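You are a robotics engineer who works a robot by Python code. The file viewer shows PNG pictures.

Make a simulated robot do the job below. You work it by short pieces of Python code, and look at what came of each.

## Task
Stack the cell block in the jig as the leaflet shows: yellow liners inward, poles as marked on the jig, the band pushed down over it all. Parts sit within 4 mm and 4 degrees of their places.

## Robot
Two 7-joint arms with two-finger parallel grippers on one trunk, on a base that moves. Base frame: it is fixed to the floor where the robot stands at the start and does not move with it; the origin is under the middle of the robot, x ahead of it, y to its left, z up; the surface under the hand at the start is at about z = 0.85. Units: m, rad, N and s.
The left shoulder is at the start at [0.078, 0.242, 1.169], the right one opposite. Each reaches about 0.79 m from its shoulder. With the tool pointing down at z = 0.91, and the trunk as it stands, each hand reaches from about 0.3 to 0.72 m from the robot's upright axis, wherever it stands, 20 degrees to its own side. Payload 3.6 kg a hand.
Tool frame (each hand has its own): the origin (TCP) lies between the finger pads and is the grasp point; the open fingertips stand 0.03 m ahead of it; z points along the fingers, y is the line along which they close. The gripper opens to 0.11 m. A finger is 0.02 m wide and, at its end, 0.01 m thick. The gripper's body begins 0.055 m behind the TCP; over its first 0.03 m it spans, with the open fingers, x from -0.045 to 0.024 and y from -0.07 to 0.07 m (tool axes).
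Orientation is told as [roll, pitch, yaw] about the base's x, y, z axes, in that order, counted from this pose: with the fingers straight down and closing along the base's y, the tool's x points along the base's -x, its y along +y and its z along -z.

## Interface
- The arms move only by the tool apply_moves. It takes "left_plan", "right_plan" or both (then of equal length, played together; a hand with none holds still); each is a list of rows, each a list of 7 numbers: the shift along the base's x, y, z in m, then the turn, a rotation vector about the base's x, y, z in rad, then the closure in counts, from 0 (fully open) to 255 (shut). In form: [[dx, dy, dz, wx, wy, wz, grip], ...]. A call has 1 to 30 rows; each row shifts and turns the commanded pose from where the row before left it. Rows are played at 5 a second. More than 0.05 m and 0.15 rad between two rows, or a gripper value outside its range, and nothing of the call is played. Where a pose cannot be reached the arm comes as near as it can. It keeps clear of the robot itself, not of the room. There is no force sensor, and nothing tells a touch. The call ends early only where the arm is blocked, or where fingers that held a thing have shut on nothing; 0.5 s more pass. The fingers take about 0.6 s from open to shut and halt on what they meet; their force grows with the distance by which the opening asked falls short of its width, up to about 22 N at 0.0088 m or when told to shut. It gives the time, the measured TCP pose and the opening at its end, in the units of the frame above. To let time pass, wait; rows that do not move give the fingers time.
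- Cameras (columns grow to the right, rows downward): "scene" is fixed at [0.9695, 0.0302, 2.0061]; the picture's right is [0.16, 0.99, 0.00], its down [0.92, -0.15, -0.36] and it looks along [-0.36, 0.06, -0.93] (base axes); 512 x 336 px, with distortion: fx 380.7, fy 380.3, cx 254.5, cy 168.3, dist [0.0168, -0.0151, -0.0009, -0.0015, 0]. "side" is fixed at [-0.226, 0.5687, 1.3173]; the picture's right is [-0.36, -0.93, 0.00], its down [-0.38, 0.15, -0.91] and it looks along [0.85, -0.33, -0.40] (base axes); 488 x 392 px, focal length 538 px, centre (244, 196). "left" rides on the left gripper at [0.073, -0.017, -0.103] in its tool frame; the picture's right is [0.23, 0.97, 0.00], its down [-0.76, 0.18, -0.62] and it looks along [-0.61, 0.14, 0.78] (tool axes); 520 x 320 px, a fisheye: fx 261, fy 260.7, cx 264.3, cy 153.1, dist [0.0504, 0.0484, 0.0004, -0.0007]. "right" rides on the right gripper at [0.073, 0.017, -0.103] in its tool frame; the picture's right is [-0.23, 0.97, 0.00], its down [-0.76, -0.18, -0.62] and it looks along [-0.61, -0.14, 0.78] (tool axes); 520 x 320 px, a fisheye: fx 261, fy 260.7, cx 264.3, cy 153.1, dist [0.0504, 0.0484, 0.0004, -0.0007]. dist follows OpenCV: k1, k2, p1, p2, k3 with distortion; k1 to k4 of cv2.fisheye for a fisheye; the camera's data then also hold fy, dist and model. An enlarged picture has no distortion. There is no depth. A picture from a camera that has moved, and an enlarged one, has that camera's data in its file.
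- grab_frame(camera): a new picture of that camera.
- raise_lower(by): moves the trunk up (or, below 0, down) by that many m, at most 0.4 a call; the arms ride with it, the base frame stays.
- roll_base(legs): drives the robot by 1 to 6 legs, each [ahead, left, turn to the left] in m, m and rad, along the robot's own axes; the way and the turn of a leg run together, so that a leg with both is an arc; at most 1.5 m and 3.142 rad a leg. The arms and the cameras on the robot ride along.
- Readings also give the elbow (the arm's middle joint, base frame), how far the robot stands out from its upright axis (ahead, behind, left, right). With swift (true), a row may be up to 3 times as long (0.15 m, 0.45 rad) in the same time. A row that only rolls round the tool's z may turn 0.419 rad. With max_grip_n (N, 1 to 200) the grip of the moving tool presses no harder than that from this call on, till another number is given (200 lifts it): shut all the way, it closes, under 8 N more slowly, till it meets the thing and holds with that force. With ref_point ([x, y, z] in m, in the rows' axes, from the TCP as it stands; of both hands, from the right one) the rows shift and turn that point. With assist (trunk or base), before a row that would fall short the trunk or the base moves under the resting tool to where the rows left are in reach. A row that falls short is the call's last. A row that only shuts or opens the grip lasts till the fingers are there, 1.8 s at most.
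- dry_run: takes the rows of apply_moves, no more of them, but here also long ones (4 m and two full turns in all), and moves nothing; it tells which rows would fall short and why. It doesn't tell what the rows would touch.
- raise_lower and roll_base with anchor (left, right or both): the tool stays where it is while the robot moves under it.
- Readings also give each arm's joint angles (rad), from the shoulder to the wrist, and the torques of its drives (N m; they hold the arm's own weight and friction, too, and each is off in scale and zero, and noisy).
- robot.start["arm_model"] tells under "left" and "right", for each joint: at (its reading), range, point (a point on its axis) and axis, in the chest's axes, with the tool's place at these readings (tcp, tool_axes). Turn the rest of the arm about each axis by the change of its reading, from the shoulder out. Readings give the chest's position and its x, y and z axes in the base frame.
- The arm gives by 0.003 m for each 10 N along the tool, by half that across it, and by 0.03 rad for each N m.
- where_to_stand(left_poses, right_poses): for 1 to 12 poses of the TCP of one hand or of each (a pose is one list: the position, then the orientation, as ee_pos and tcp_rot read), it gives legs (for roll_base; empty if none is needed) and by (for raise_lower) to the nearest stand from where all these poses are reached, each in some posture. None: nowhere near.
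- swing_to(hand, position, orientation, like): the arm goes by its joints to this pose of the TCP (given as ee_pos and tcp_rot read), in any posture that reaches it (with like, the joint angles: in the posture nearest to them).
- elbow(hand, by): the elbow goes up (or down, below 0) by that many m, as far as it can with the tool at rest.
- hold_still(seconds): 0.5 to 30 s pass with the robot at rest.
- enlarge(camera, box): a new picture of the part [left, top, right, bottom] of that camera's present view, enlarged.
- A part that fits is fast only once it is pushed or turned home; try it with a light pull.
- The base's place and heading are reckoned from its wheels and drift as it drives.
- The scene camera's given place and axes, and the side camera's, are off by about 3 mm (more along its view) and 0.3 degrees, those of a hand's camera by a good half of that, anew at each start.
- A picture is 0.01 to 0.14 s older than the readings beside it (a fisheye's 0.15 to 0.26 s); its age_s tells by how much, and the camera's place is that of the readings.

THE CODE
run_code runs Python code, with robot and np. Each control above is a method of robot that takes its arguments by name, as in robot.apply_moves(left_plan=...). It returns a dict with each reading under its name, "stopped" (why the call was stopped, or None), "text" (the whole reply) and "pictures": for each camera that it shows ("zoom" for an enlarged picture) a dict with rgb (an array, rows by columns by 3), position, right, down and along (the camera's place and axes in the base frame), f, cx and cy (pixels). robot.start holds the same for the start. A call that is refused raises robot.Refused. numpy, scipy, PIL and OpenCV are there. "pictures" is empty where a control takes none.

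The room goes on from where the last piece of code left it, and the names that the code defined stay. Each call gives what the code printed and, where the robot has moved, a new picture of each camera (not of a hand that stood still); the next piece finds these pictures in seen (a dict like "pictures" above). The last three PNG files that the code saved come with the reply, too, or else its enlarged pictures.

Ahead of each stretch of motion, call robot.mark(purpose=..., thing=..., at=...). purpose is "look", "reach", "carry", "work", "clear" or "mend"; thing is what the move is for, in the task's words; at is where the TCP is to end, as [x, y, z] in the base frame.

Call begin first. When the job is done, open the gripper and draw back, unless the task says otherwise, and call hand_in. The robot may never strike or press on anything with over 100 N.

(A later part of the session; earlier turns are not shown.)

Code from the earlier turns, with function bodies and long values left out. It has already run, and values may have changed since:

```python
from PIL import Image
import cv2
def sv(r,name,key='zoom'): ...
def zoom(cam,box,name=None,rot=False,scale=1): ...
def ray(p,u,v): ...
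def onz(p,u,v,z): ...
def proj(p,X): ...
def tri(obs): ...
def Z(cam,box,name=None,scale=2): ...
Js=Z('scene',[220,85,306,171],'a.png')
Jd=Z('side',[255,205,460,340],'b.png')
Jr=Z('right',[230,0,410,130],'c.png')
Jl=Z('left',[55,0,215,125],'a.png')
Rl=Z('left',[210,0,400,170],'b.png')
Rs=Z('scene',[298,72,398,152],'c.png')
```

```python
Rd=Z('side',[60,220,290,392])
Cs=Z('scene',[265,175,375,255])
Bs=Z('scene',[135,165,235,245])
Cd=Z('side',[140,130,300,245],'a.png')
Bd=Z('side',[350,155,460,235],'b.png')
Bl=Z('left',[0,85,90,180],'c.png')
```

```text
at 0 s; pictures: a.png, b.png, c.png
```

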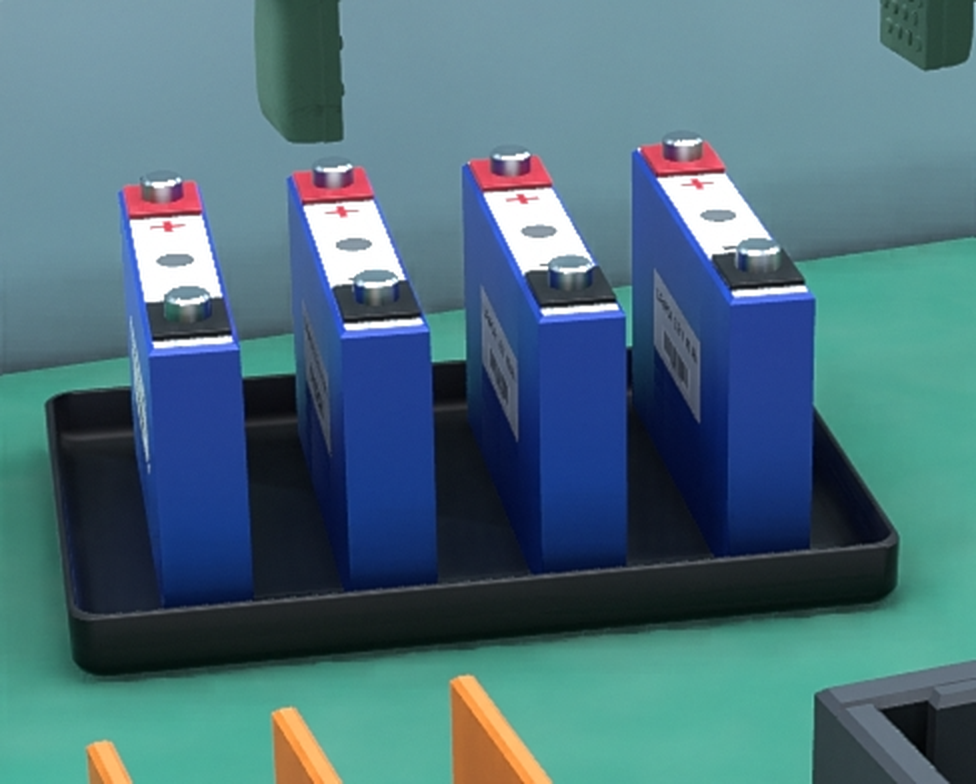

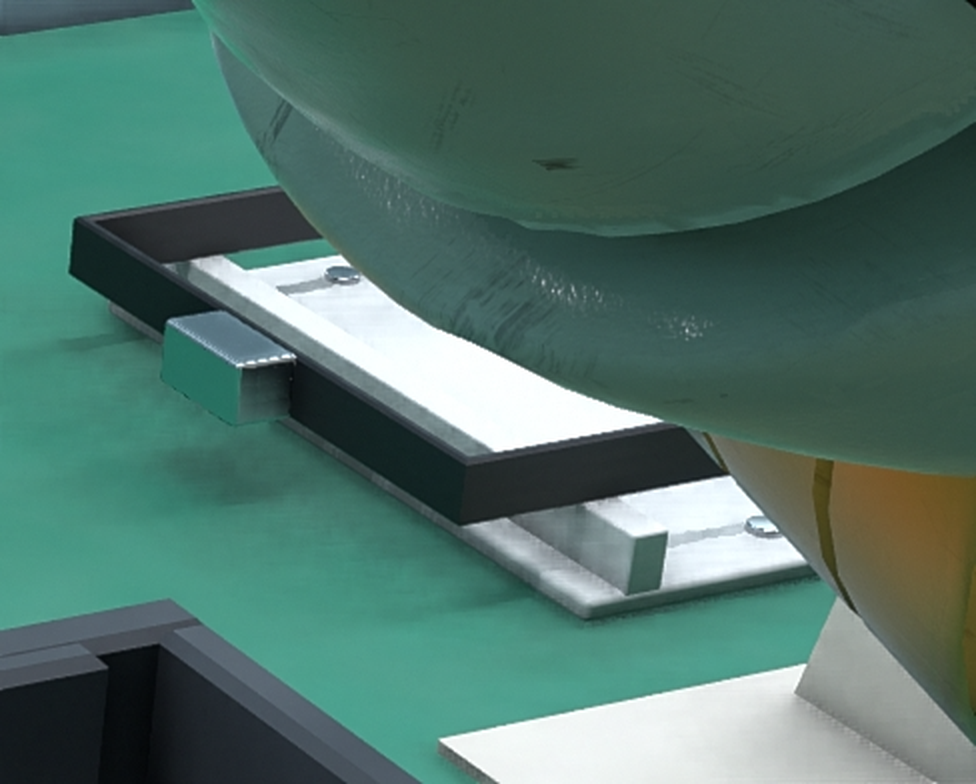

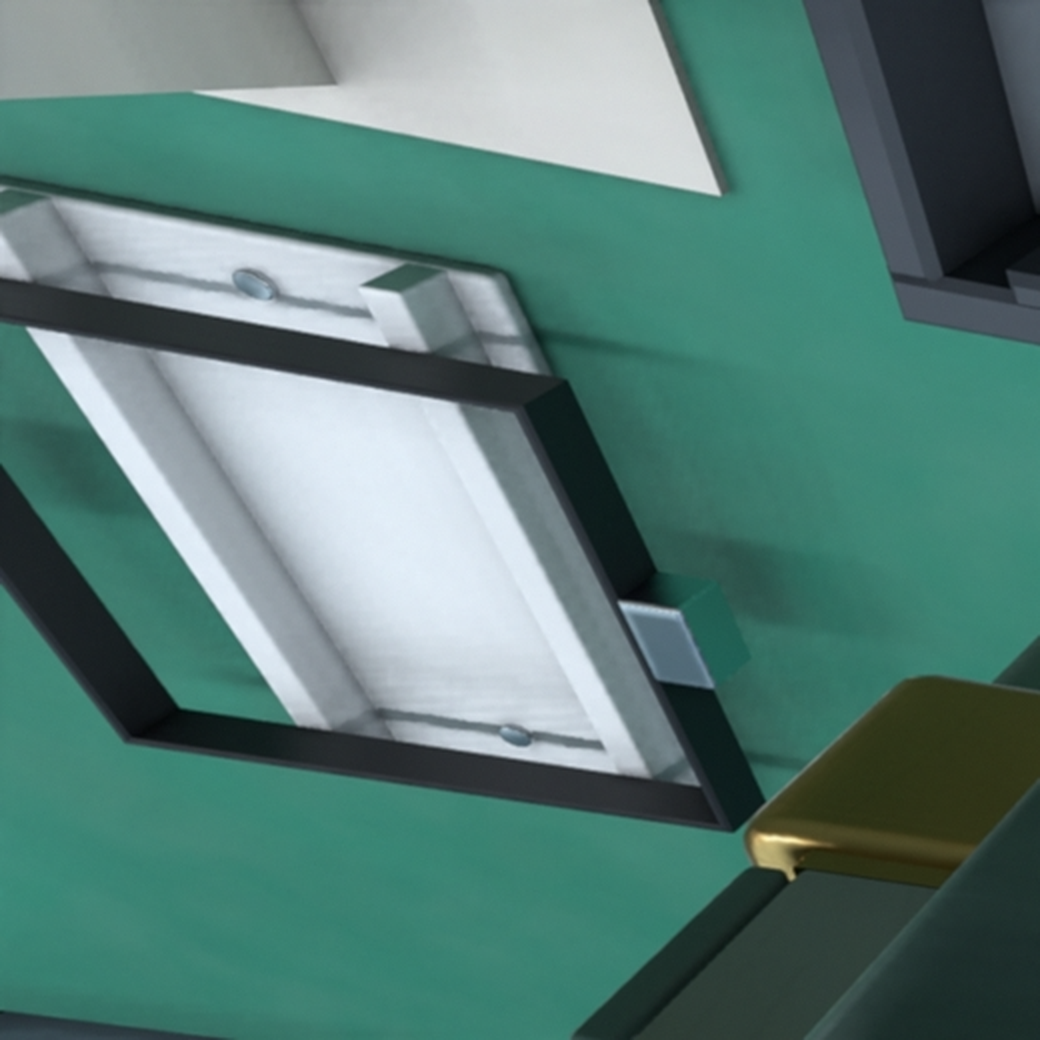

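```python
from scipy.optimize import least_squares
from scipy.spatial.transform import Rotation as Ro
OBS={
'scrNR':[(Js,238,194),(Jd,888,467),(Jr,70,219)],
'scrNL':[(Js,700,128),(Jd,303,613),(Jl,905,303)],
'scrFR':[(Js,293,542),(Jr,212,790)],
'scrFL':[(Js,776,470),(Jd,64,332),(Jl,888,818)],
'jNR':[(Js,258,130),(Jd,890,390),(Jr,100,182),(Jl,40,69)],
'jNL':[(Js,676,71),(Jd,362,517),(Jl,815,280)],
'jFR':[(Js,322,524),(Jd,545,135),(Jr,258,859),(Jl,266,774),(Bl,904,319),(Bd,171,600)],
'jFL':[(Js,758,457),(Jd,89,222),(Jl,828,880),(Cd,815,693)],
'bNR':[(Js,211,172),(Jd,941,489),(Jr,20,169),(Jl,55,24)],
'bNL':[(Js,717,101),(Jd,298,657),(Jl,946,257)],
'bFR':[(Js,274,576),(Jr,192,827)],
'bFL':[(Js,805,497),(Jd,22,325),(Jl,916,851),(Jr,877,686)],
'rNR':[(Rs,147,225),(Rl,133,175),(Rd,929,545)],
'rNL':[(Rl,902,374),(Rd,114,753)],
'rFR':[(Rs,239,607),(Rl,63,701)],
'rFL':[(Rs,843,517),(Rd,54,404)],
'rscr':[(Rs,214,405),(Rl,118,481)],
's1N':[(Rs,252,138),(Rl,215,304),(Rd,828,342)],'s1F':[(Rs,341,487),(Rl,127,803),(Rd,662,116)],
's2N':[(Rs,365,122),(Rl,389,347),(Rd,683,374)],'s2F':[(Rs,459,470),(Rl,263,828),(Rd,538,138)],
's3N':[(Rs,477,106),(Rl,557,389),(Rd,532,408)],'s3F':[(Rs,576,453),(Rl,394,853),(Rd,409,161)],
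'p1N':[(Rs,616,72),(Rl,737,490),(Rd,351,360)],'p1F':[(Rs,711,387),(Rl,549,903),(Rd,267,137)],
'p2N':[(Rs,744,54),(Rl,918,533),(Rd,162,401)],'p2F':[(Rs,846,367),(Rd,106,165)],
'c1C':[(Cs,263,295),(Cd,718,215)],'c2C':[(Cs,437,289),(Cd,539,231)],'c3C':[(Cs,611,290),(Cd,353,244)],'c4C':[(Cs,776,284),(Cd,175,260)],
'c1N':[(Cs,260,137),(Cd,757,246)],'c2N':[(Cs,432,131),(Cd,570,263)],'c3N':[(Cs,605,132),(Cd,376,277)],'c4N':[(Cs,769,126),(Cd,187,294)],
'c1F':[(Cs,269,445),(Cd,682,137)],'c2F':[(Cs,447,438),(Cd,510,152)],'c3F':[(Cs,626,439),(Cd,333,164)],'c4F':[(Cs,795,434),(Cd,161,178)],
'c4NL':[(Cs,797,83),(Cd,151,350)],'c4NR':[(Cs,722,84),(Cd,239,347)],
'c1NL':[(Cs,296,94),(Cd,727,299)],'c1NR':[(Cs,219,95),(Cd,815,296)],
'dNL':[(Bs,679,97),(Bd,467,464),(Bl,522,408)],
'dFL':[(Bs,729,497),(Bd,75,218),(Bl,730,830)],
'dFR':[(Bs,266,572),(Bl,125,742)],
'dNLb':[(Bd,463,524),(Bl,567,380)],
'tLNo':[(Bs,738,251),(Bd,241,366),(Bl,679,610)],
'tLFo':[(Bs,747,323),(Bd,166,320),(Bl,715,688)],
'dscrF':[(Bs,511,557),(Bd,342,272),(Bl,514,736)],
'dscrN':[(Bd,764,523),(Bl,252,285)],
'leaf':[(Js,158,601),(Jd,688,210),(Jr,57,843),(Jl,134,685),(Bl,721,195),(Bd,440,740)],
}
CAMS=['scene','side','left','right']
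CE={c:np.zeros(6) for c in CAMS}
def corr(p,e=None):
    e=CE[p['cam']] if e is None else e
    R=np.stack([p['right'],p['down'],p['along']],1)
    U,_,Vt=np.linalg.svd(R);R=U@Vt
    q=dict(p);q['position']=np.array(p['position'])+R@e[:3]
    R2=R@Ro.from_rotvec(e[3:]).as_matrix()
    q['right'],q['down'],q['along']=R2.T
    return q
SIG={'scene':[.003,.003,.005]+[.004]*3,'side':[.003,.003,.005]+[.004]*3,'left':[.0015,.0015,.002]+[.0025]*3,'right':[.0015,.0015,.002]+[.0025]*3}
def BA(OBS,fixed=[],sp=1.5):
    names=list(OBS)
    X0=np.concatenate([np.concatenate([CE[c] for c in CAMS])]+[tri([(corr(p),u,v) for p,u,v in OBS[n]])[0] for n in names])
    pics={id(p):p for n in names for p,_,_ in OBS[n]}
    for p,*_ in fixed: pics[id(p)]=p
    def f(x):
        E={c:x[6*i:6*i+6] for i,c in enumerate(CAMS)}
        Q={k:corr(p,E[p['cam']]) for k,p in pics.items()}
        r=[E[c]/np.array(SIG[c]) for c in CAMS]
        for i,n in enumerate(names):
            X=x[24+3*i:27+3*i]
            for p,u,v in OBS[n]: r.append((proj(Q[id(p)],X)[0]-[u,v])/sp)
        for p,u,v,X,s in fixed: r.append((proj(Q[id(p)],X)[0]-[u,v])/s)
        return np.concatenate(r)
    s=least_squares(f,X0,loss='soft_l1',f_scale=2,x_scale=0.001)
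    for i,c in enumerate(CAMS): CE[c]=s.x[6*i:6*i+6]
    P={n:s.x[24+3*i:27+3*i] for i,n in enumerate(names)}
    return P
P=BA(OBS)
for c in CAMS: print(c,CE[c])
for n in P: print(n,P[n],[round(float(np.linalg.norm(proj(corr(p),P[n])[0]-[u,v])),1) for p,u,v in OBS[n]])
```

```text
scene [ 0.001  -0.0023 -0.005  -0.002  -0.0011  0.0008]
side [ 0.0017  0.0005 -0.0001 -0.0009 -0.      0.    ]
left [-0.0005  0.0007 -0.001   0.0011 -0.0003  0.0019]
right [ 0.0005 -0.0007  0.0022  0.001   0.0002 -0.0005]
scrNR [0.304  0.0422 0.861 ] [0.6, 0.3, 0.2]
scrNL [0.3035 0.2512 0.8616] [1.0, 0.5, 0.8]
scrFR [0.4746 0.043  0.8612] [0.1, 0.1]
scrFL [0.4742 0.2518 0.8612] [0.1, 0.5, 0.4]
jNR [0.2955 0.0548 0.8973] [0.5, 0.9, 0.5, 0.1]
jNL [0.2964 0.2381 0.8973] [4.2, 3.5, 8.6]
jFR [0.4835 0.0556 0.8976] [1.5, 0.5, 0.7, 0.8, 0.6, 1.0]
jFL [0.4829 0.2394 0.8973] [2.0, 0.5, 0.6, 0.7]
bNR [0.2907 0.0324 0.8589] [1.8, 0.4, 0.4, 0.9]
bNL [0.2896 0.2613 0.8589] [1.8, 3.3, 1.2]
bFR [0.488  0.0329 0.8594] [0.2, 0.1]
bFL [0.4877 0.2621 0.8589] [0.5, 0.3, 0.4, 0.8]
rNR [0.2991 0.313  0.8541] [1.0, 0.6, 0.4]
rNL [0.2978 0.5626 0.8554] [0.3, 0.3]
rFR [0.4782 0.3133 0.8542] [0.7, 0.7]
rFL [0.4777 0.5632 0.8542] [0.3, 0.3]
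rscr [0.3886 0.3219 0.8567] [0.4, 0.3]
s1N [0.3105 0.3434 0.9301] [0.5, 0.5, 0.3]
s1F [0.4672 0.3439 0.9295] [0.5, 0.7, 0.3]
s2N [0.3104 0.3895 0.9301] [0.4, 0.8, 0.6]
s2F [0.4671 0.3901 0.9295] [0.8, 1.2, 0.6]
s3N [0.3103 0.4356 0.93  ] [0.2, 0.0, 0.1]
s3F [0.4672 0.4362 0.9295] [1.3, 1.3, 0.4]
p1N [0.3182 0.4844 0.9533] [0.7, 1.4, 1.2]
p1F [0.4589 0.4847 0.953 ] [1.4, 3.2, 1.3]
p2N [0.3179 0.5364 0.9531] [0.6, 0.6, 0.4]
p2F [0.4589 0.5365 0.9529] [1.0, 0.9]
c1C [0.7088 0.1747 0.9489] [0.0, 0.0]
c2C [0.7161 0.2344 0.9487] [0.3, 0.2]
c3C [0.7261 0.2939 0.9488] [0.4, 0.4]
c4C [0.733  0.3506 0.9487] [0.0, 0.0]
c1N [0.6553 0.1836 0.9579] [0.9, 0.8]
c2N [0.6626 0.2431 0.9578] [0.5, 0.4]
c3N [0.6725 0.3025 0.9579] [0.1, 0.1]
c4N [0.6794 0.3596 0.9579] [0.2, 0.2]
c1F [0.7623 0.1657 0.9578] [0.4, 0.4]
c2F [0.7694 0.2254 0.9576] [0.4, 0.4]
c3F [0.7792 0.2847 0.9576] [0.1, 0.1]
c4F [0.7865 0.3414 0.9574] [0.2, 0.2]
c4NL [0.6627 0.3756 0.9486] [1.6, 1.3]
c4NR [0.6586 0.3499 0.9473] [1.0, 0.8]
c1NL [0.6389 0.2005 0.9485] [0.8, 0.7]
c1NR [0.6344 0.1733 0.9473] [0.5, 0.4]
dNL [ 0.5427 -0.0596  0.883 ] [0.9, 1.2, 1.4]
dFL [ 0.6981 -0.0592  0.8827] [1.9, 1.0, 2.7]
dFR [ 0.6991 -0.2261  0.8825] [0.7, 0.4]
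dNLb [ 0.5434 -0.0611  0.8676] [2.1, 1.9]
tLNo [ 0.6064 -0.0446  0.8824] [0.7, 1.7, 1.1]
tLFo [ 0.635  -0.044   0.8828] [1.3, 0.8, 0.0]
dscrF [ 0.7013 -0.1427  0.8547] [0.2, 1.0, 0.9]
dscrN [ 0.5398 -0.1419  0.8559] [1.2, 0.9]
leaf [ 0.4879 -0.0174  0.8503] [0.5, 0.2, 1.2, 0.2, 0.4, 0.9]
at 0 s; pictures: none, as the robot has not moved
```

```python
def ortho(p,o,ex,ey,xr,yr,res=0.0002,name=None,grid=0.01,gain=1.0,docorr=True):
    # image columns along ex, rows along ey
    q=corr(p) if docorr else p
    xs=np.arange(xr[0],xr[1],res);ys=np.arange(yr[0],yr[1],res)
    X,Y=np.meshgrid(xs,ys)
    W=np.array(o)+X[...,None]*np.array(ex)+Y[...,None]*np.array(ey)
    uv=proj(q,W.reshape(-1,3)).reshape(X.shape+(2,)).astype(np.float32)
    im=cv2.remap(p['rgb'],uv[...,0],uv[...,1],cv2.INTER_CUBIC)
    im=np.clip(im*float(gain),0,255).astype(np.uint8)
    if grid:
        for g in np.arange(np.ceil(xr[0]/grid),xr[1]/grid):
            c=int(round((g*grid-xr[0])/res)); im[::6,min(c,im.shape[1]-1)]=(255,0,0); cv2.putText(im,'%d'%round(g*grid*1000),(c+2,12),0,0.4,(255,255,0),1)
        for g in np.arange(np.ceil(yr[0]/grid),yr[1]/grid):
            c=int(round((g*grid-yr[0])/res)); im[min(c,im.shape[0]-1),::6]=(255,0,0); cv2.putText(im,'%d'%round(g*grid*1000),(2,c-2),0,0.4,(255,255,0),1)
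    if name: Image.fromarray(im).save(name)
    return im
JC=np.mean([P[k] for k in ['scrNR','scrNL','scrFR','scrFL']],0);print(JC)
ja=0.0035
jx=np.array([np.cos(ja),np.sin(ja),0]);jy=np.array([-np.sin(ja),np.cos(ja),0]);ez=np.array([0,0,1.])
Jr2=Z('right',[270,70,370,130]);Jr3=Z('right',[240,0,320,50]);Jr4=Z('right',[310,0,390,50])
Jd2=Z('side',[270,210,380,270],'c.png')
o=[JC[0],JC[1],0.897]
a=np.vstack([ortho(p,o,jy,jx,(-.1,.1),(-.1,-.06),0.00015,gain=2) for p in (Jr,Jl,Js)])
Image.fromarray(a).save('a.png')
# far wall face, from the side camera
a=np.vstack([ortho(p,[JC[0]+0.075,JC[1],0.859],-jy,-ez,(-.1,.1),(-.05,.01),0.00015,gain=2) for p in (Jd2,Jr2)])
Image.fromarray(a).save('b.png')
```

```text
[0.3891 0.147  0.8612]
at 0 s; pictures: c.png, a.png, b.png
```

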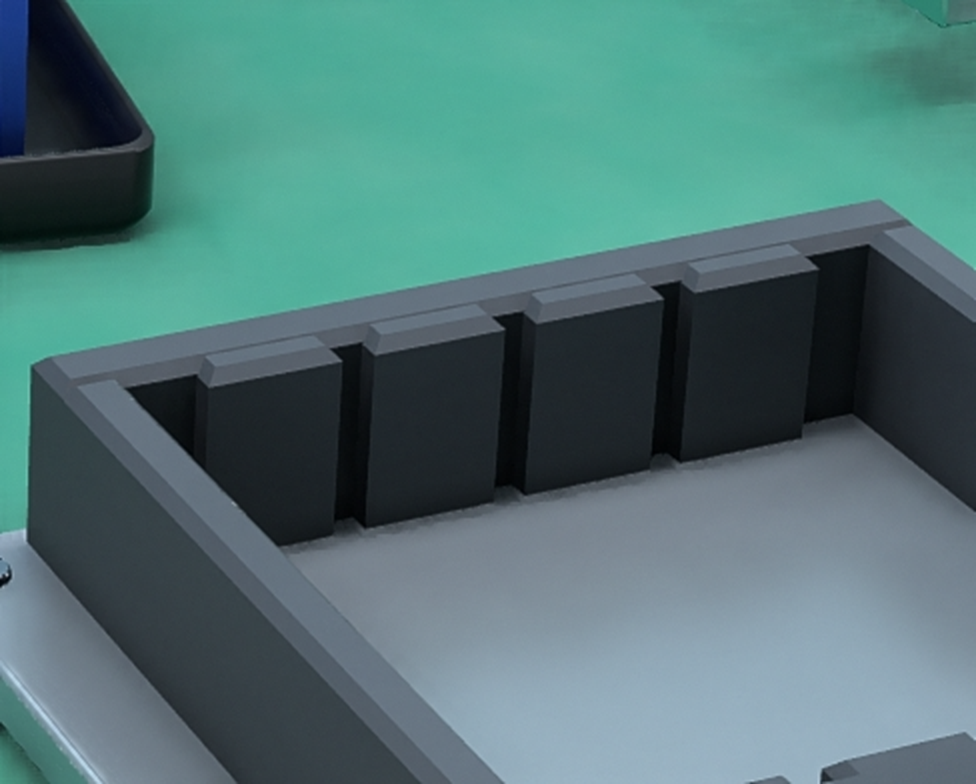

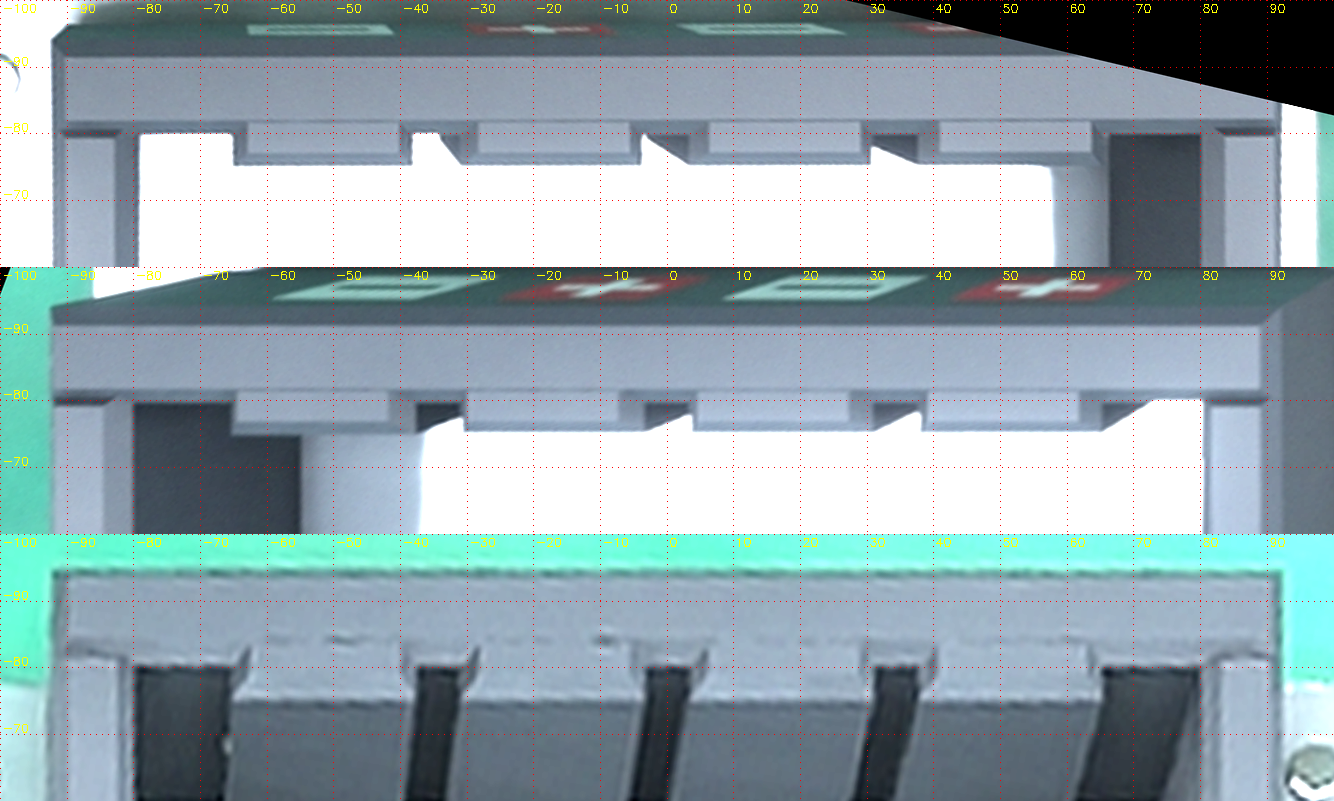

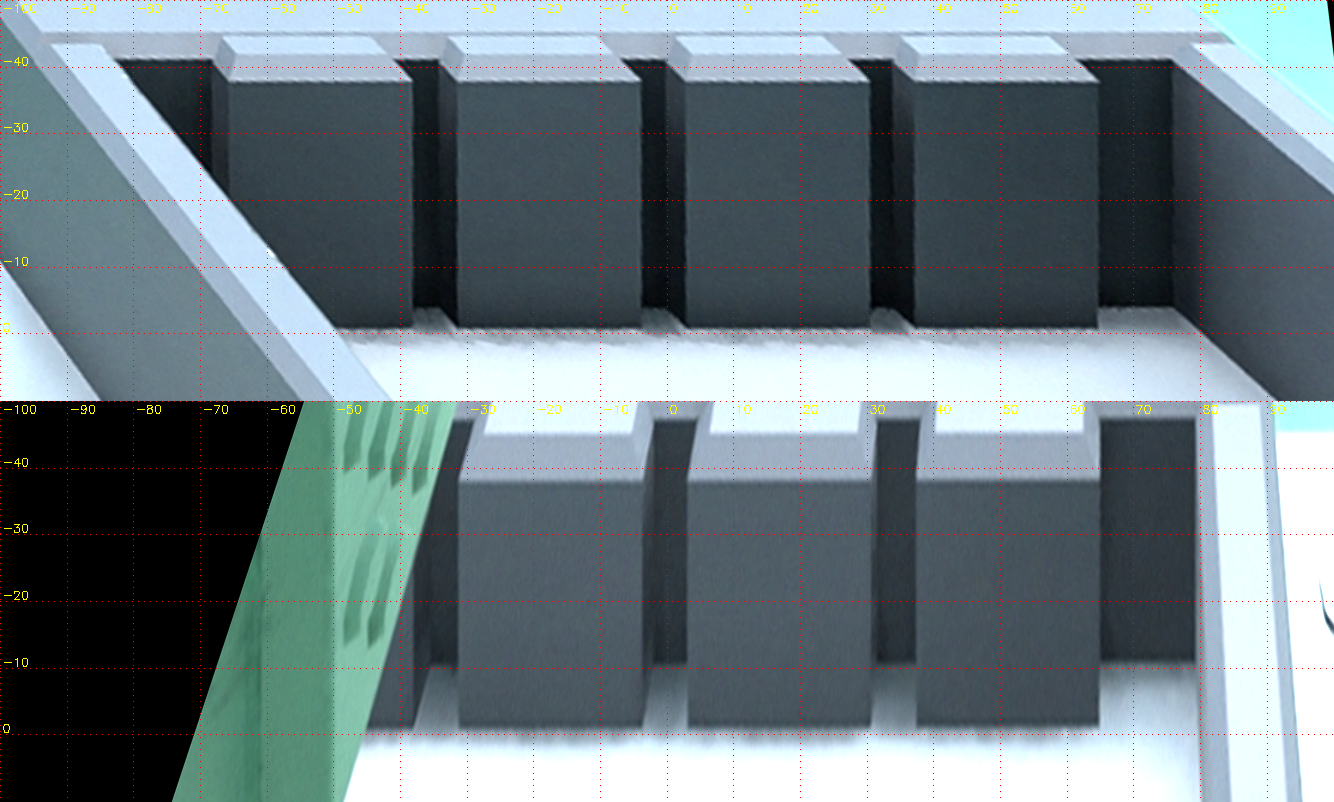

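```python
Rl2=Z('left',[300,30,400,110])
o=[0.3886,0.44,0.0]
a=np.vstack([ortho(p,[0.3103,0.44,0.854],-jy,-ez,(-.12,.12),(-.11,.01),0.0002,gain=1) for p in (Rd,)])
Image.fromarray(a).save('a.png')
a=np.vstack([ortho(p,[0.3886,0.4845-0.007,0.854],jx,-ez,(-.1,.1),(-.11,.01),0.0002,gain=1) for p in (Rl,Rs)])
Image.fromarray(a).save('b.png')
a=ortho(Bs,[0.6207,-0.1428,0.8828],jy,jx,(-.11,.11),(-.1,.1),0.0002,'c.png',gain=1.3)
```

```text
at 0 s; pictures: a.png, b.png, c.png
```

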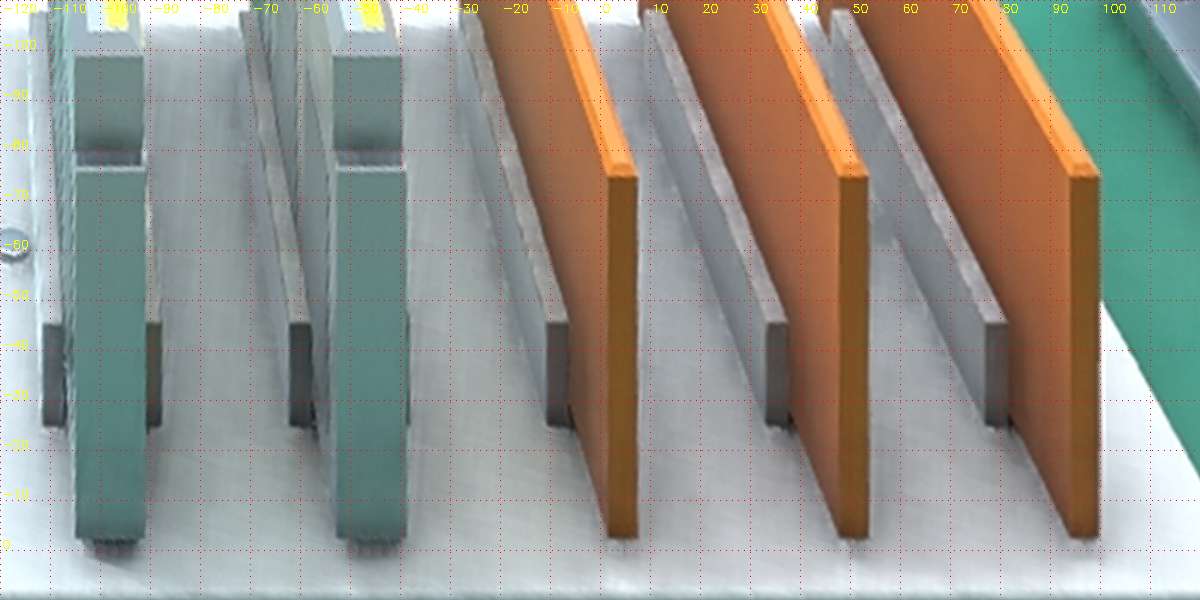

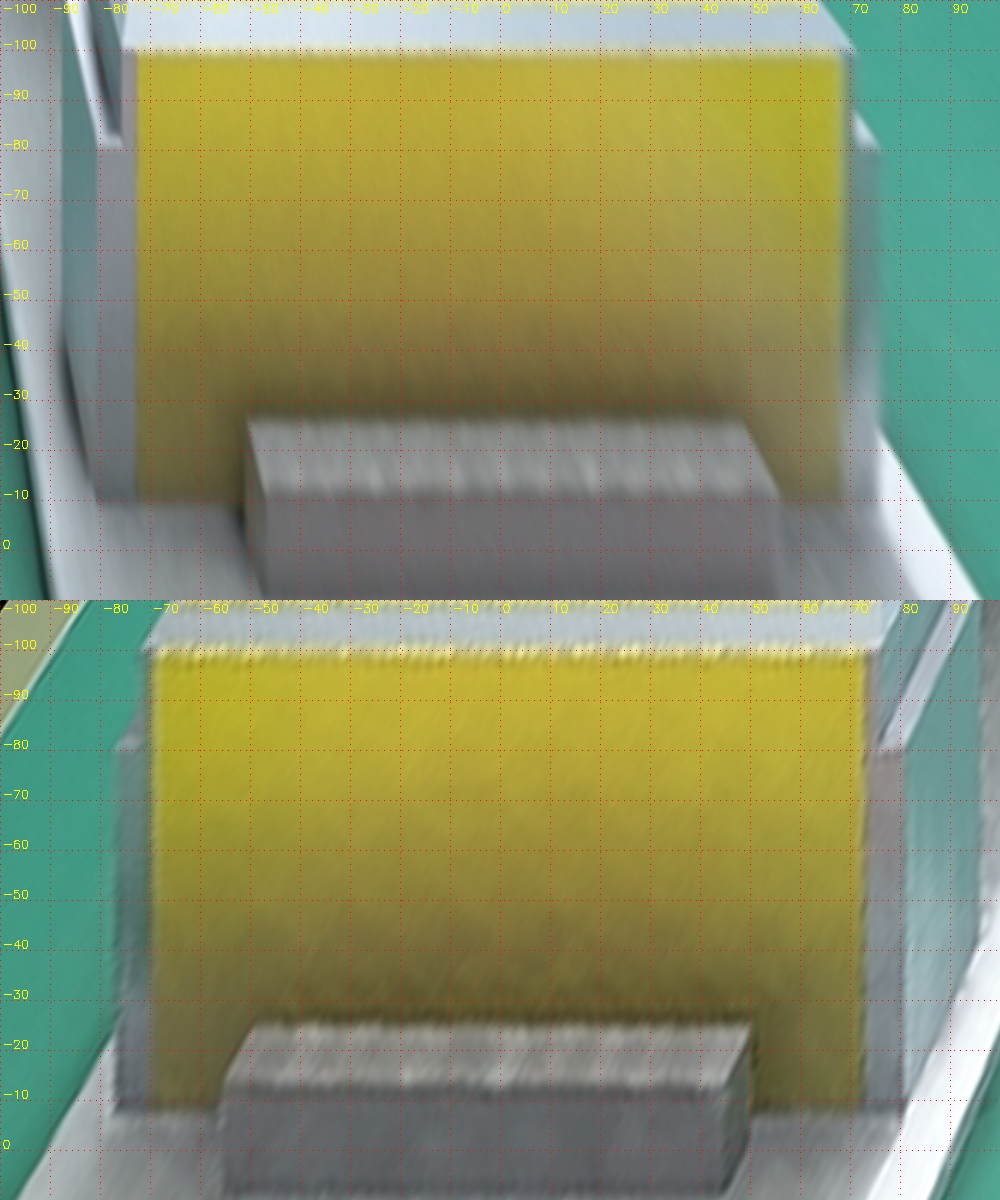

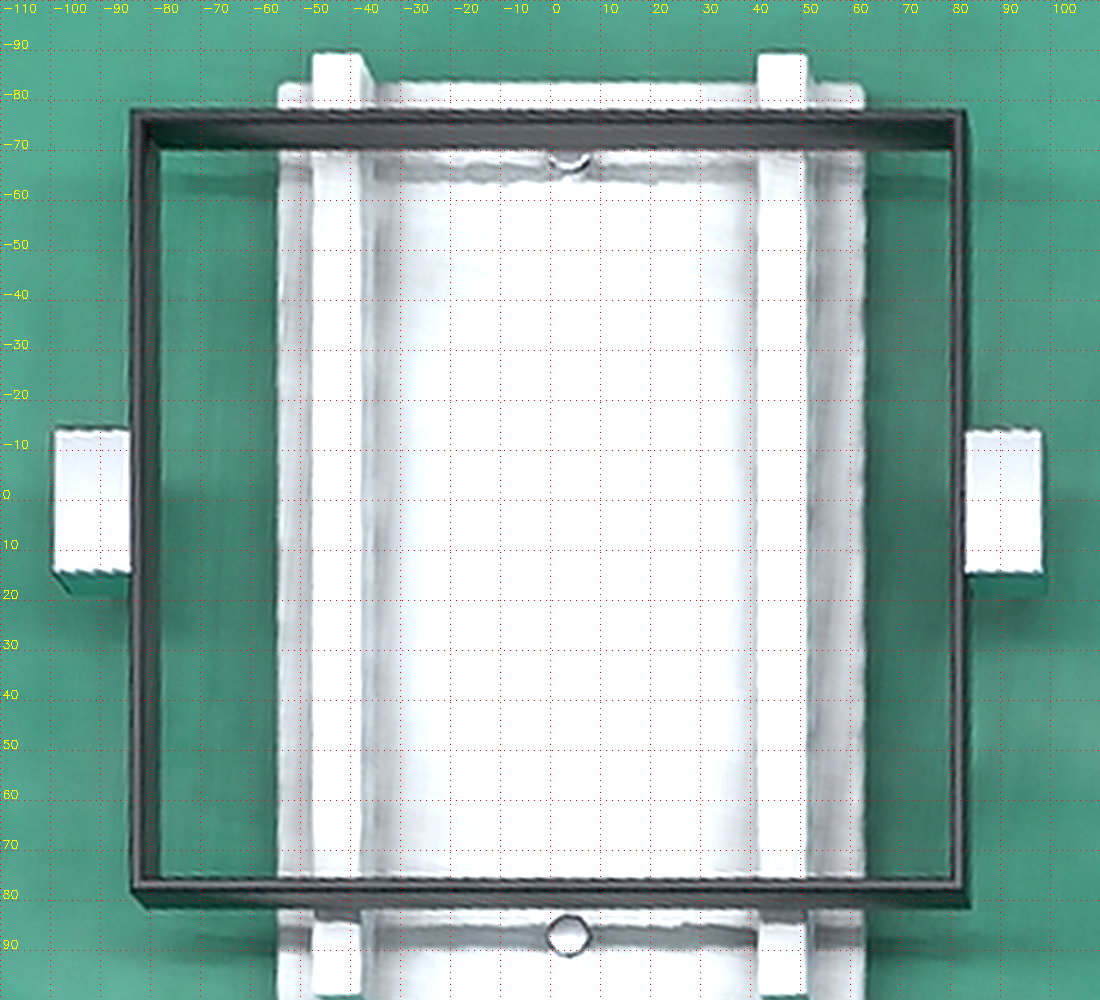

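```python
S=robot.start
R0=np.diag([-1.,1,-1])
def cur(h): return np.array(S[h+'_ee_pos']),Ro.from_euler('xyz',S[h+'_tcp_rot'])
def dry(h,wps):
    p,R=cur(h);yaw=R.as_euler('xyz')[2];rows=[]
    for w in wps:
        rows.append(list(np.array(w[:3])-p)+[0,0,w[3]-yaw,128]);p=np.array(w[:3]);yaw=w[3]
    r=robot.dry_run(**{h+'_plan':[[float(a) for a in x] for x in rows]});print(r['text']);return r
r=dry('left',[[0.3885,0.536,1.05,0],[0.3885,0.536,0.955,0],[0.3885,0.536,1.08,0],[0.389,0.22,1.08,0],[0.389,0.22,0.96,0]])
print(r.keys())
for s in (1,-1):
    r=dry('left',[[0.3885,0.485,1.05,0],[0.3885,0.485,0.955,0],[0.3885,0.485,1.08,0],[0.389,0.075,1.08,s*np.pi],[0.389,0.075,0.96,s*np.pi]])
for k in range(1,5):
    c=P['c%dC'%k]
    r=dry('left',[[c[0],c[1],1.05,-0.165],[c[0],c[1],0.97,-0.165]])
print(robot.where_to_stand(left_poses=[[float(P['c%dC'%k][0]),float(P['c%dC'%k][1]),0.97,0,0,-0.165] for k in range(1,5)]+[[0.389,0.1,0.98,0,0,0]])['text'])
```

```text
every row is in reach
dict_keys(['stopped', 'text', 'every row is in reach', 'pictures'])
left hand would fall short: row 4, 5 (row 4: joint 2, 7 at its end (1 is at the shoulder); short by 0.163 m and 1.257 rad; the last pose is in reach with the trunk moved by 0.05 m; with assist the robot looks for a place from which the rows are in reach)
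left hand would fall short: row 4, 5 (row 4: the arm would meet the other arm; short by 0.075 m and 0.576 rad; the last pose is in reach with the trunk moved by 0.05 m; with assist the robot looks for a place from which the rows are in reach)
left hand would fall short: row 1, 2 (row 1: joint 1, 2 at its end (1 is at the shoulder); short by 0.137 m and 0.052 rad; the last pose is in reach with the trunk moved by -0.1 m; with assist the robot looks for a place from which the rows are in reach)
left hand would fall short: row 1, 2 (row 1: joint 1, 2 at its end (1 is at the shoulder); short by 0.116 m and 0.035 rad; the last pose is in reach with the trunk moved by -0.15 m; with assist the robot looks for a place from which the rows are in reach)
left hand would fall short: row 1, 2 (row 1: joint 1, 2 at its end (1 is at the shoulder); short by 0.106 m and 0.035 rad; the last pose is in reach with the trunk moved by -0.2 m; with assist the robot looks for a place from which the rows are in reach)
left hand would fall short: row 1, 2 (row 1: joint 1, 2 at its end (1 is at the shoulder); short by 0.102 m and 0.035 rad; no clear posture reaches the last pose from here; it does with the base 0.1 m ahead and 0.0 to the left and the trunk moved by -0.15; with assist the robot looks for a place from which the rows are in reach)
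legs: [[0.15, 0.225, 0.0], [0.0, 0.0, -0.524]]
by: 0.1
at 0 s; pictures: scene, side
```

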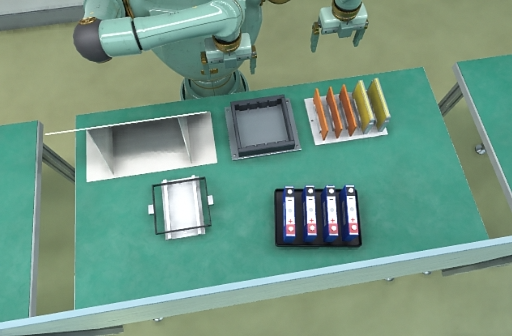

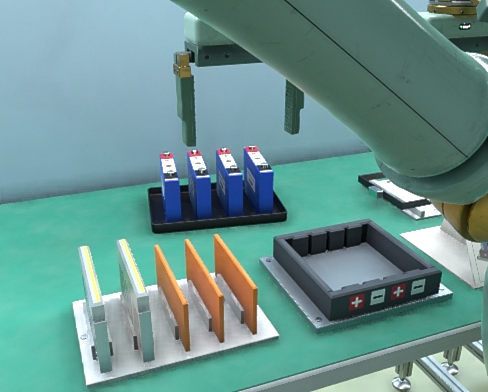

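```python
T1=Z('scene',[60,0,400,200],'a.png')
T2=Z('scene',[30,90,230,200],'b.png')
T3=Z('side',[300,280,488,392],'c.png')
AM=robot.start['arm_model']
def fk(h,q,allp=False):
    m=AM[h];R=np.eye(3);t=np.zeros(3);pts=[];axs=[]
    for i in range(7):
        a=np.array(m['axis'][i]);a/=np.linalg.norm(a);p=np.array(m['point'][i])
        pts.append(R@p+t);axs.append(R@a)
        th=q[i]-m['at'][i];K=np.array([[0,-a[2],a[1]],[a[2],0,-a[0]],[-a[1],a[0],0]])
        Ri=np.eye(3)+np.sin(th)*K+(1-np.cos(th))*K@K
        t=R@(p-Ri@p)+t;R=R@Ri
    tp=R@np.array(m['tcp'])+t;TR=R@np.array(m['tool_axes']).T
    return (tp,TR,np.array(pts),np.array(axs)) if allp else (tp,TR)
def chest(S): return np.array(S['chest position']),np.array(S['chest axes']).T
cp,cR=chest(S)
for h in ('left','right'):
    tp,TR,pts,axs=fk(h,S[h+'_joint angles'],True);print(cp+cR@tp,S[h+'_ee_pos']);print(cR@TR);print((cR@pts.T).T+cp)
```

```text
[0.3073 0.3605 1.1653] [0.3078, 0.3598, 1.1638]
[[-1.     -0.0007  0.0042]
 [-0.0006  1.      0.0004]
 [-0.0042  0.0005 -1.    ]]
[[0.0781 0.1739 1.1693]
 [0.0781 0.242  1.1693]
 [0.0619 0.319  1.22  ]
 [0.0516 0.4974 1.349 ]
 [0.1417 0.466  1.3639]
 [0.3065 0.3605 1.3552]
 [0.3068 0.3604 1.3003]]
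[0.3427 0.0624 1.1521] [0.3425, 0.0616, 1.1504]
[[-1.      0.0013  0.0007]
 [ 0.0013  1.      0.0004]
 [-0.0007  0.0003 -1.    ]]
[[ 0.0781 -0.1734  1.1694]
 [ 0.0781 -0.2414  1.1694]
 [ 0.1596 -0.2456  1.215 ]
 [ 0.3502 -0.2264  1.324 ]
 [ 0.3648 -0.1322  1.3396]
 [ 0.3424  0.0624  1.3421]
 [ 0.3426  0.0624  1.2872]]
at 0 s; pictures: a.png, b.png, c.png
```

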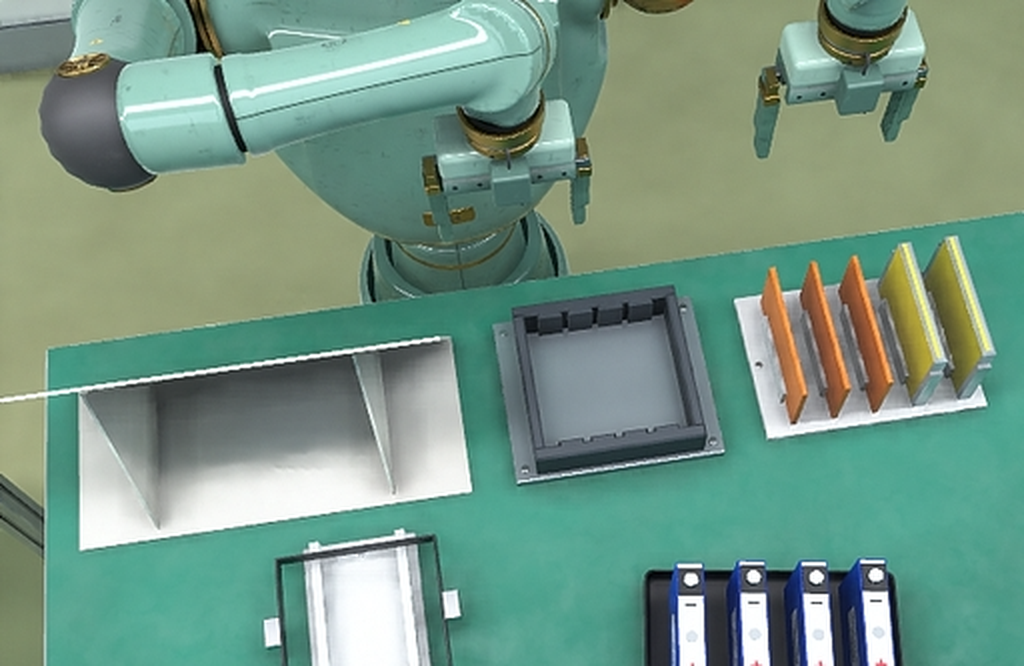

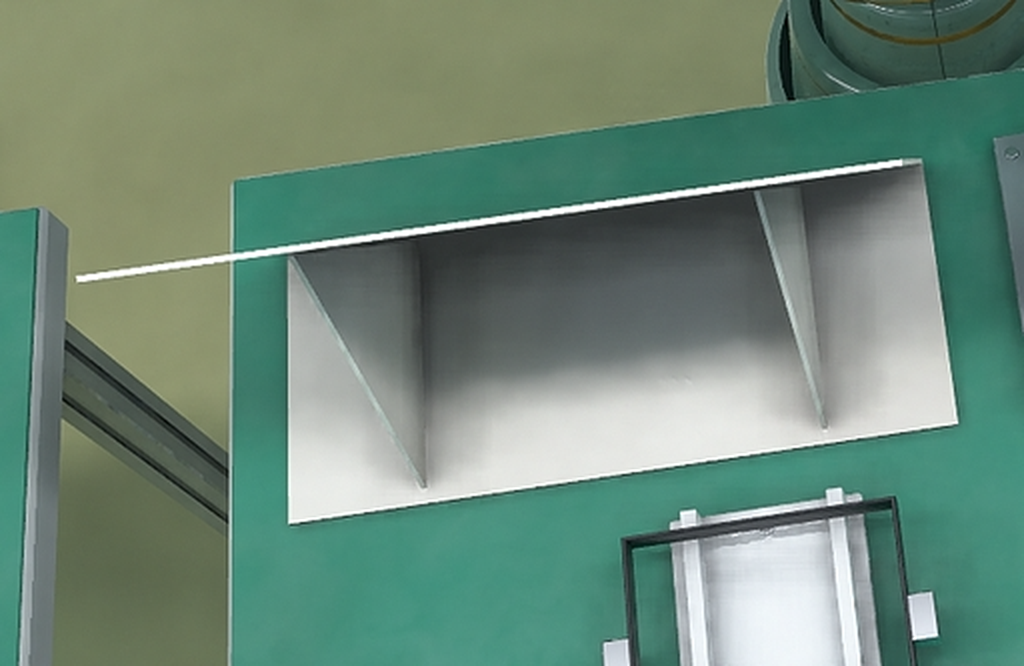

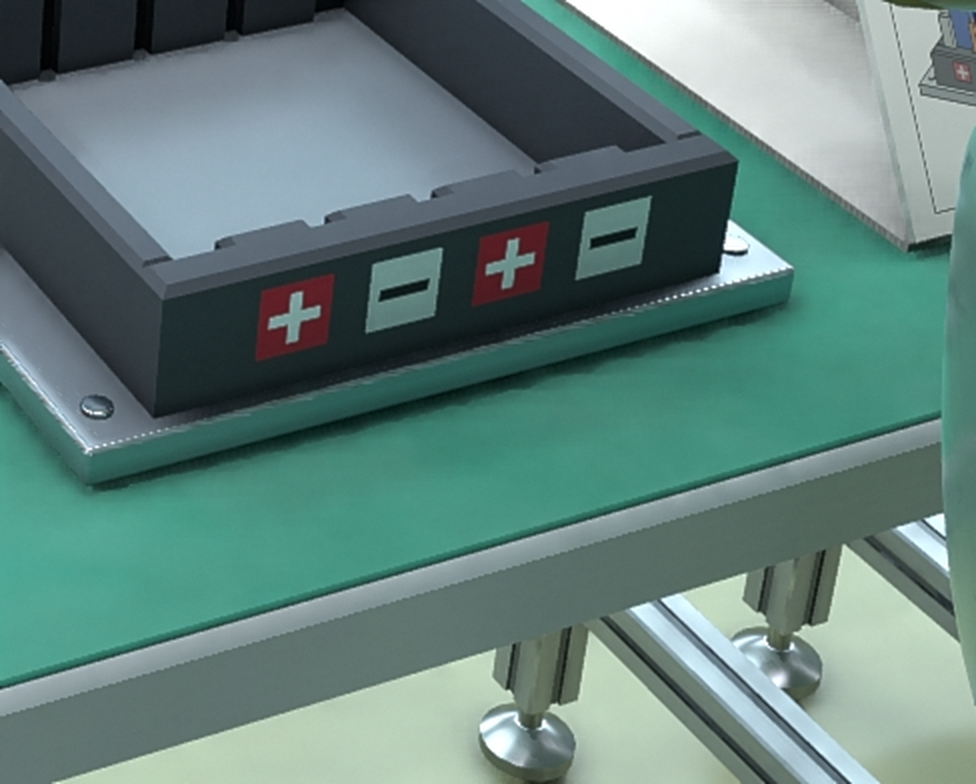

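```python
q=corr(T2)
print(onz(q,289,523,0.851),onz(q,958,423,0.851),onz(q,920,159,0.851),onz(q,233,182,0.849),onz(q,1020,70,0.849))
for z in (1.10,1.12,1.14): print(onz(q,77,278,z),onz(q,903,163,z))
def dry2(L,Rr,show=True):
    plans={}
    for h,wps in (('left',L),('right',Rr)):
        if wps is None: continue
        p,R=cur(h);yaw=YAW[h];rows=[]
        for w in wps:
            rows.append([float(a) for a in list(np.array(w[:3])-p)+[0,0,w[3]-yaw,w[4] if len(w)>4 else 180]]);p=np.array(w[:3]);yaw=w[3]
        plans[h+'_plan']=rows
    n=max(len(v) for v in plans.values())
    for v in plans.values():
        while len(v)<n: v.append([0,0,0,0,0,0,v[-1][6]])
    r=robot.dry_run(**plans)
    if show: print(r['text'])
    return r
YAW={'left':0.,'right':0.}
RP=[[0.30,-0.30,1.20,0]]
for s in (1,-1):
    r=dry2([[0.3885,0.485,1.05,0],[0.3885,0.485,0.955,0],[0.3885,0.485,1.08,0],[0.389,0.075,1.08,s*np.pi],[0.389,0.075,0.96,s*np.pi]],RP)
    r=dry2([[0.3885,0.485,1.05,s*np.pi],[0.3885,0.485,0.955,s*np.pi],[0.3885,0.485,1.08,s*np.pi],[0.389,0.075,1.08,0],[0.389,0.075,0.96,0]],RP)
```

```text
[ 0.4885 -0.439   0.851 ] [ 0.4877 -0.0174  0.851 ] [ 0.2936 -0.0191  0.851 ] [ 0.2368 -0.4765  0.849 ] [0.2342 0.0567 0.849 ]
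[ 0.439  -0.4459  1.1   ] [ 0.4395 -0.0175  1.1   ]
[ 0.4506 -0.4355  1.12  ] [ 0.4511 -0.0164  1.12  ]
[ 0.4623 -0.425   1.14  ] [ 0.4627 -0.0153  1.14  ]
left hand would fall short: row 4, 5 (row 4: joint 2, 7 at its end (1 is at the shoulder); short by 0.163 m and 1.257 rad; the last pose is in reach with the trunk moved by 0.05 m; with assist the robot looks for a place from which the rows are in reach)
left hand would fall short: row 1, 2, 3, 4, 5 (row 1: joint 2, 5, 7 at its end (1 is at the shoulder); short by 0.013 m and 0.244 rad; the last pose is in reach with the trunk moved by 0.05 m; with assist the robot looks for a place from which the rows are in reach)
left hand would fall short: row 4, 5 (row 4: joint 2 at its end (1 is at the shoulder); short by 0.027 m and 0.209 rad; the last pose is in reach with the trunk moved by 0.05 m; with assist the robot looks for a place from which the rows are in reach)
left hand would fall short: row 4, 5 (row 4: joint 1, 2 at its end (1 is at the shoulder); short by 0.027 m and 0.209 rad; the last pose is in reach with the trunk moved by 0.05 m; with assist the robot looks for a place from which the rows are in reach)
at 0 s; pictures: scene, side
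```

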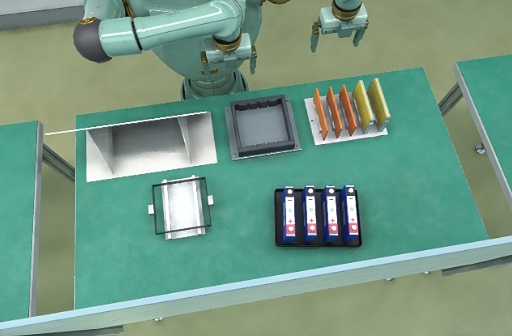

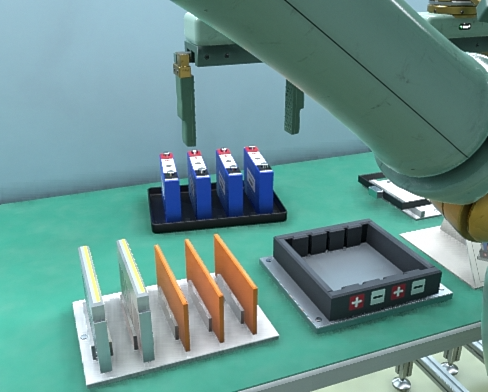

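```python
def Rz(a): return Ro.from_rotvec([0,0,a]).as_matrix()
LIM=np.array(AM['left']['range'])
def ik(h,pos,Rw,q0,cp,cR,it=60,cent=0.0,elb=None):
    q=np.array(q0,float);pt=cR.T@(np.array(pos)-cp);Rt=cR.T@Rw@R0
    mid=LIM.mean(1);hw=(LIM[:,1]-LIM[:,0])/2
    for k in range(it):
        tp,TR,pts,axs=fk(h,q,True)
        e=np.concatenate([pt-tp,0.3*Ro.from_matrix(Rt@TR.T).as_rotvec()])
        J=np.vstack([np.cross(axs,tp-pts).T,0.3*axs.T])
        Ji=J.T@np.linalg.inv(J@J.T+1e-5*np.eye(6))
        dq=Ji@e
        if cent and k<it-4:
            u=(q-mid)/hw
            dq+=(np.eye(7)-Ji@J)@(-cent*u**3)
        n=np.abs(dq).max()
        if n>0.3: dq*=0.3/n
        q=np.clip(q+dq,LIM[:,0],LIM[:,1])
        if not cent and np.linalg.norm(e)<1e-5: break
    tp,TR,pts,axs=fk(h,q,True)
    e=np.concatenate([pt-tp,0.3*Ro.from_matrix(Rt@TR.T).as_rotvec()])
    return q,np.linalg.norm(e),cp+cR@pts[3]
rng=np.random.default_rng(0)
def sols(h,pos,yaw,cp,cR,n=40):
    out=[]
    for i in range(n):
        q,e,el=ik(h,pos,Rz(yaw),rng.uniform(LIM[:,0],LIM[:,1]),cp,cR,it=80,cent=0.3)
        if e<1e-3 and not any(np.abs(q-o[0]).max()<0.5 for o in out): out.append((q,el))
    return out
for pos,yaw in (([0.3885,0.536,1.03],0),([0.3885,0.536,1.03],np.pi),([0.389,0.075,0.96],0),([0.389,0.075,0.96],np.pi)):
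    print(pos,yaw)
    for q,el in sols('left',pos,yaw,cp,cR): print('  ',q.round(2),el.round(2))
```

```text
[0.3885, 0.536, 1.03] 0
   [ 1.88 -0.08  1.56  1.75 -1.1  -1.91 -1.05] [0.39 0.25 1.22]
   [-0.02  1.54  0.37  1.75 -2.34  2.2   2.53] [0.1  0.55 1.17]
   [ 0.23  1.85 -0.17  1.75  2.36 -1.71  0.65] [0.1  0.54 1.25]
   [-0.06  2.35 -0.4   1.75 -1.05  1.11  2.65] [0.15 0.47 1.37]
   [-0.    1.54  0.36  1.75  2.35 -2.2   0.94] [0.11 0.55 1.16]
   [ 1.04  1.59 -0.73  1.75 -2.27  2.13  2.57] [0.1  0.55 1.18]
   [ 1.94 -0.08  1.62  1.75  0.8   1.82  0.91] [0.39 0.25 1.23]
   [ 1.01  1.59 -0.7   1.75  2.34 -2.12  0.9 ] [0.1  0.55 1.18]
[0.3885, 0.536, 1.03] 3.141592653589793
   [ 2.18 -0.04  1.85  1.75  0.72  1.49 -2.01] [0.36 0.26 1.3 ]
   [ 0.89  1.59 -0.58  1.75 -2.26  2.12 -0.56] [0.1  0.55 1.18]
   [ 0.97  1.59 -0.66  1.75  2.34 -2.12 -2.25] [0.1  0.55 1.18]
   [ 1.96 -0.08  1.64  1.75 -1.23 -1.79  2.05] [0.38 0.25 1.24]
   [ 0.06  1.53  0.3   1.75  2.35 -2.22 -2.19] [0.11 0.55 1.16]
   [-0.08  1.54  0.43  1.75 -2.34  2.19 -0.6 ] [0.1  0.55 1.17]
   [ 0.09  2.09 -0.27  1.75 -1.47  1.4  -0.38] [0.12 0.52 1.32]
[0.389, 0.075, 0.96] 0
   [ 1.99  0.44 -1.91  2.08 -1.91  1.5  -1.99] [0.36 0.35 1.24]
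   [ 1.86  0.47 -1.77  2.08  2.1  -1.66  2.1 ] [0.37 0.36 1.2 ]
[0.389, 0.075, 0.96] 3.141592653589793
   [ 1.93  0.46 -1.84  2.08 -1.97  1.58  1.13] [0.37 0.36 1.22]
   [ 1.75  0.49 -1.65  2.08  2.11 -1.81 -0.98] [0.37 0.36 1.17]
at 0 s; pictures: none, as the robot has not moved
```

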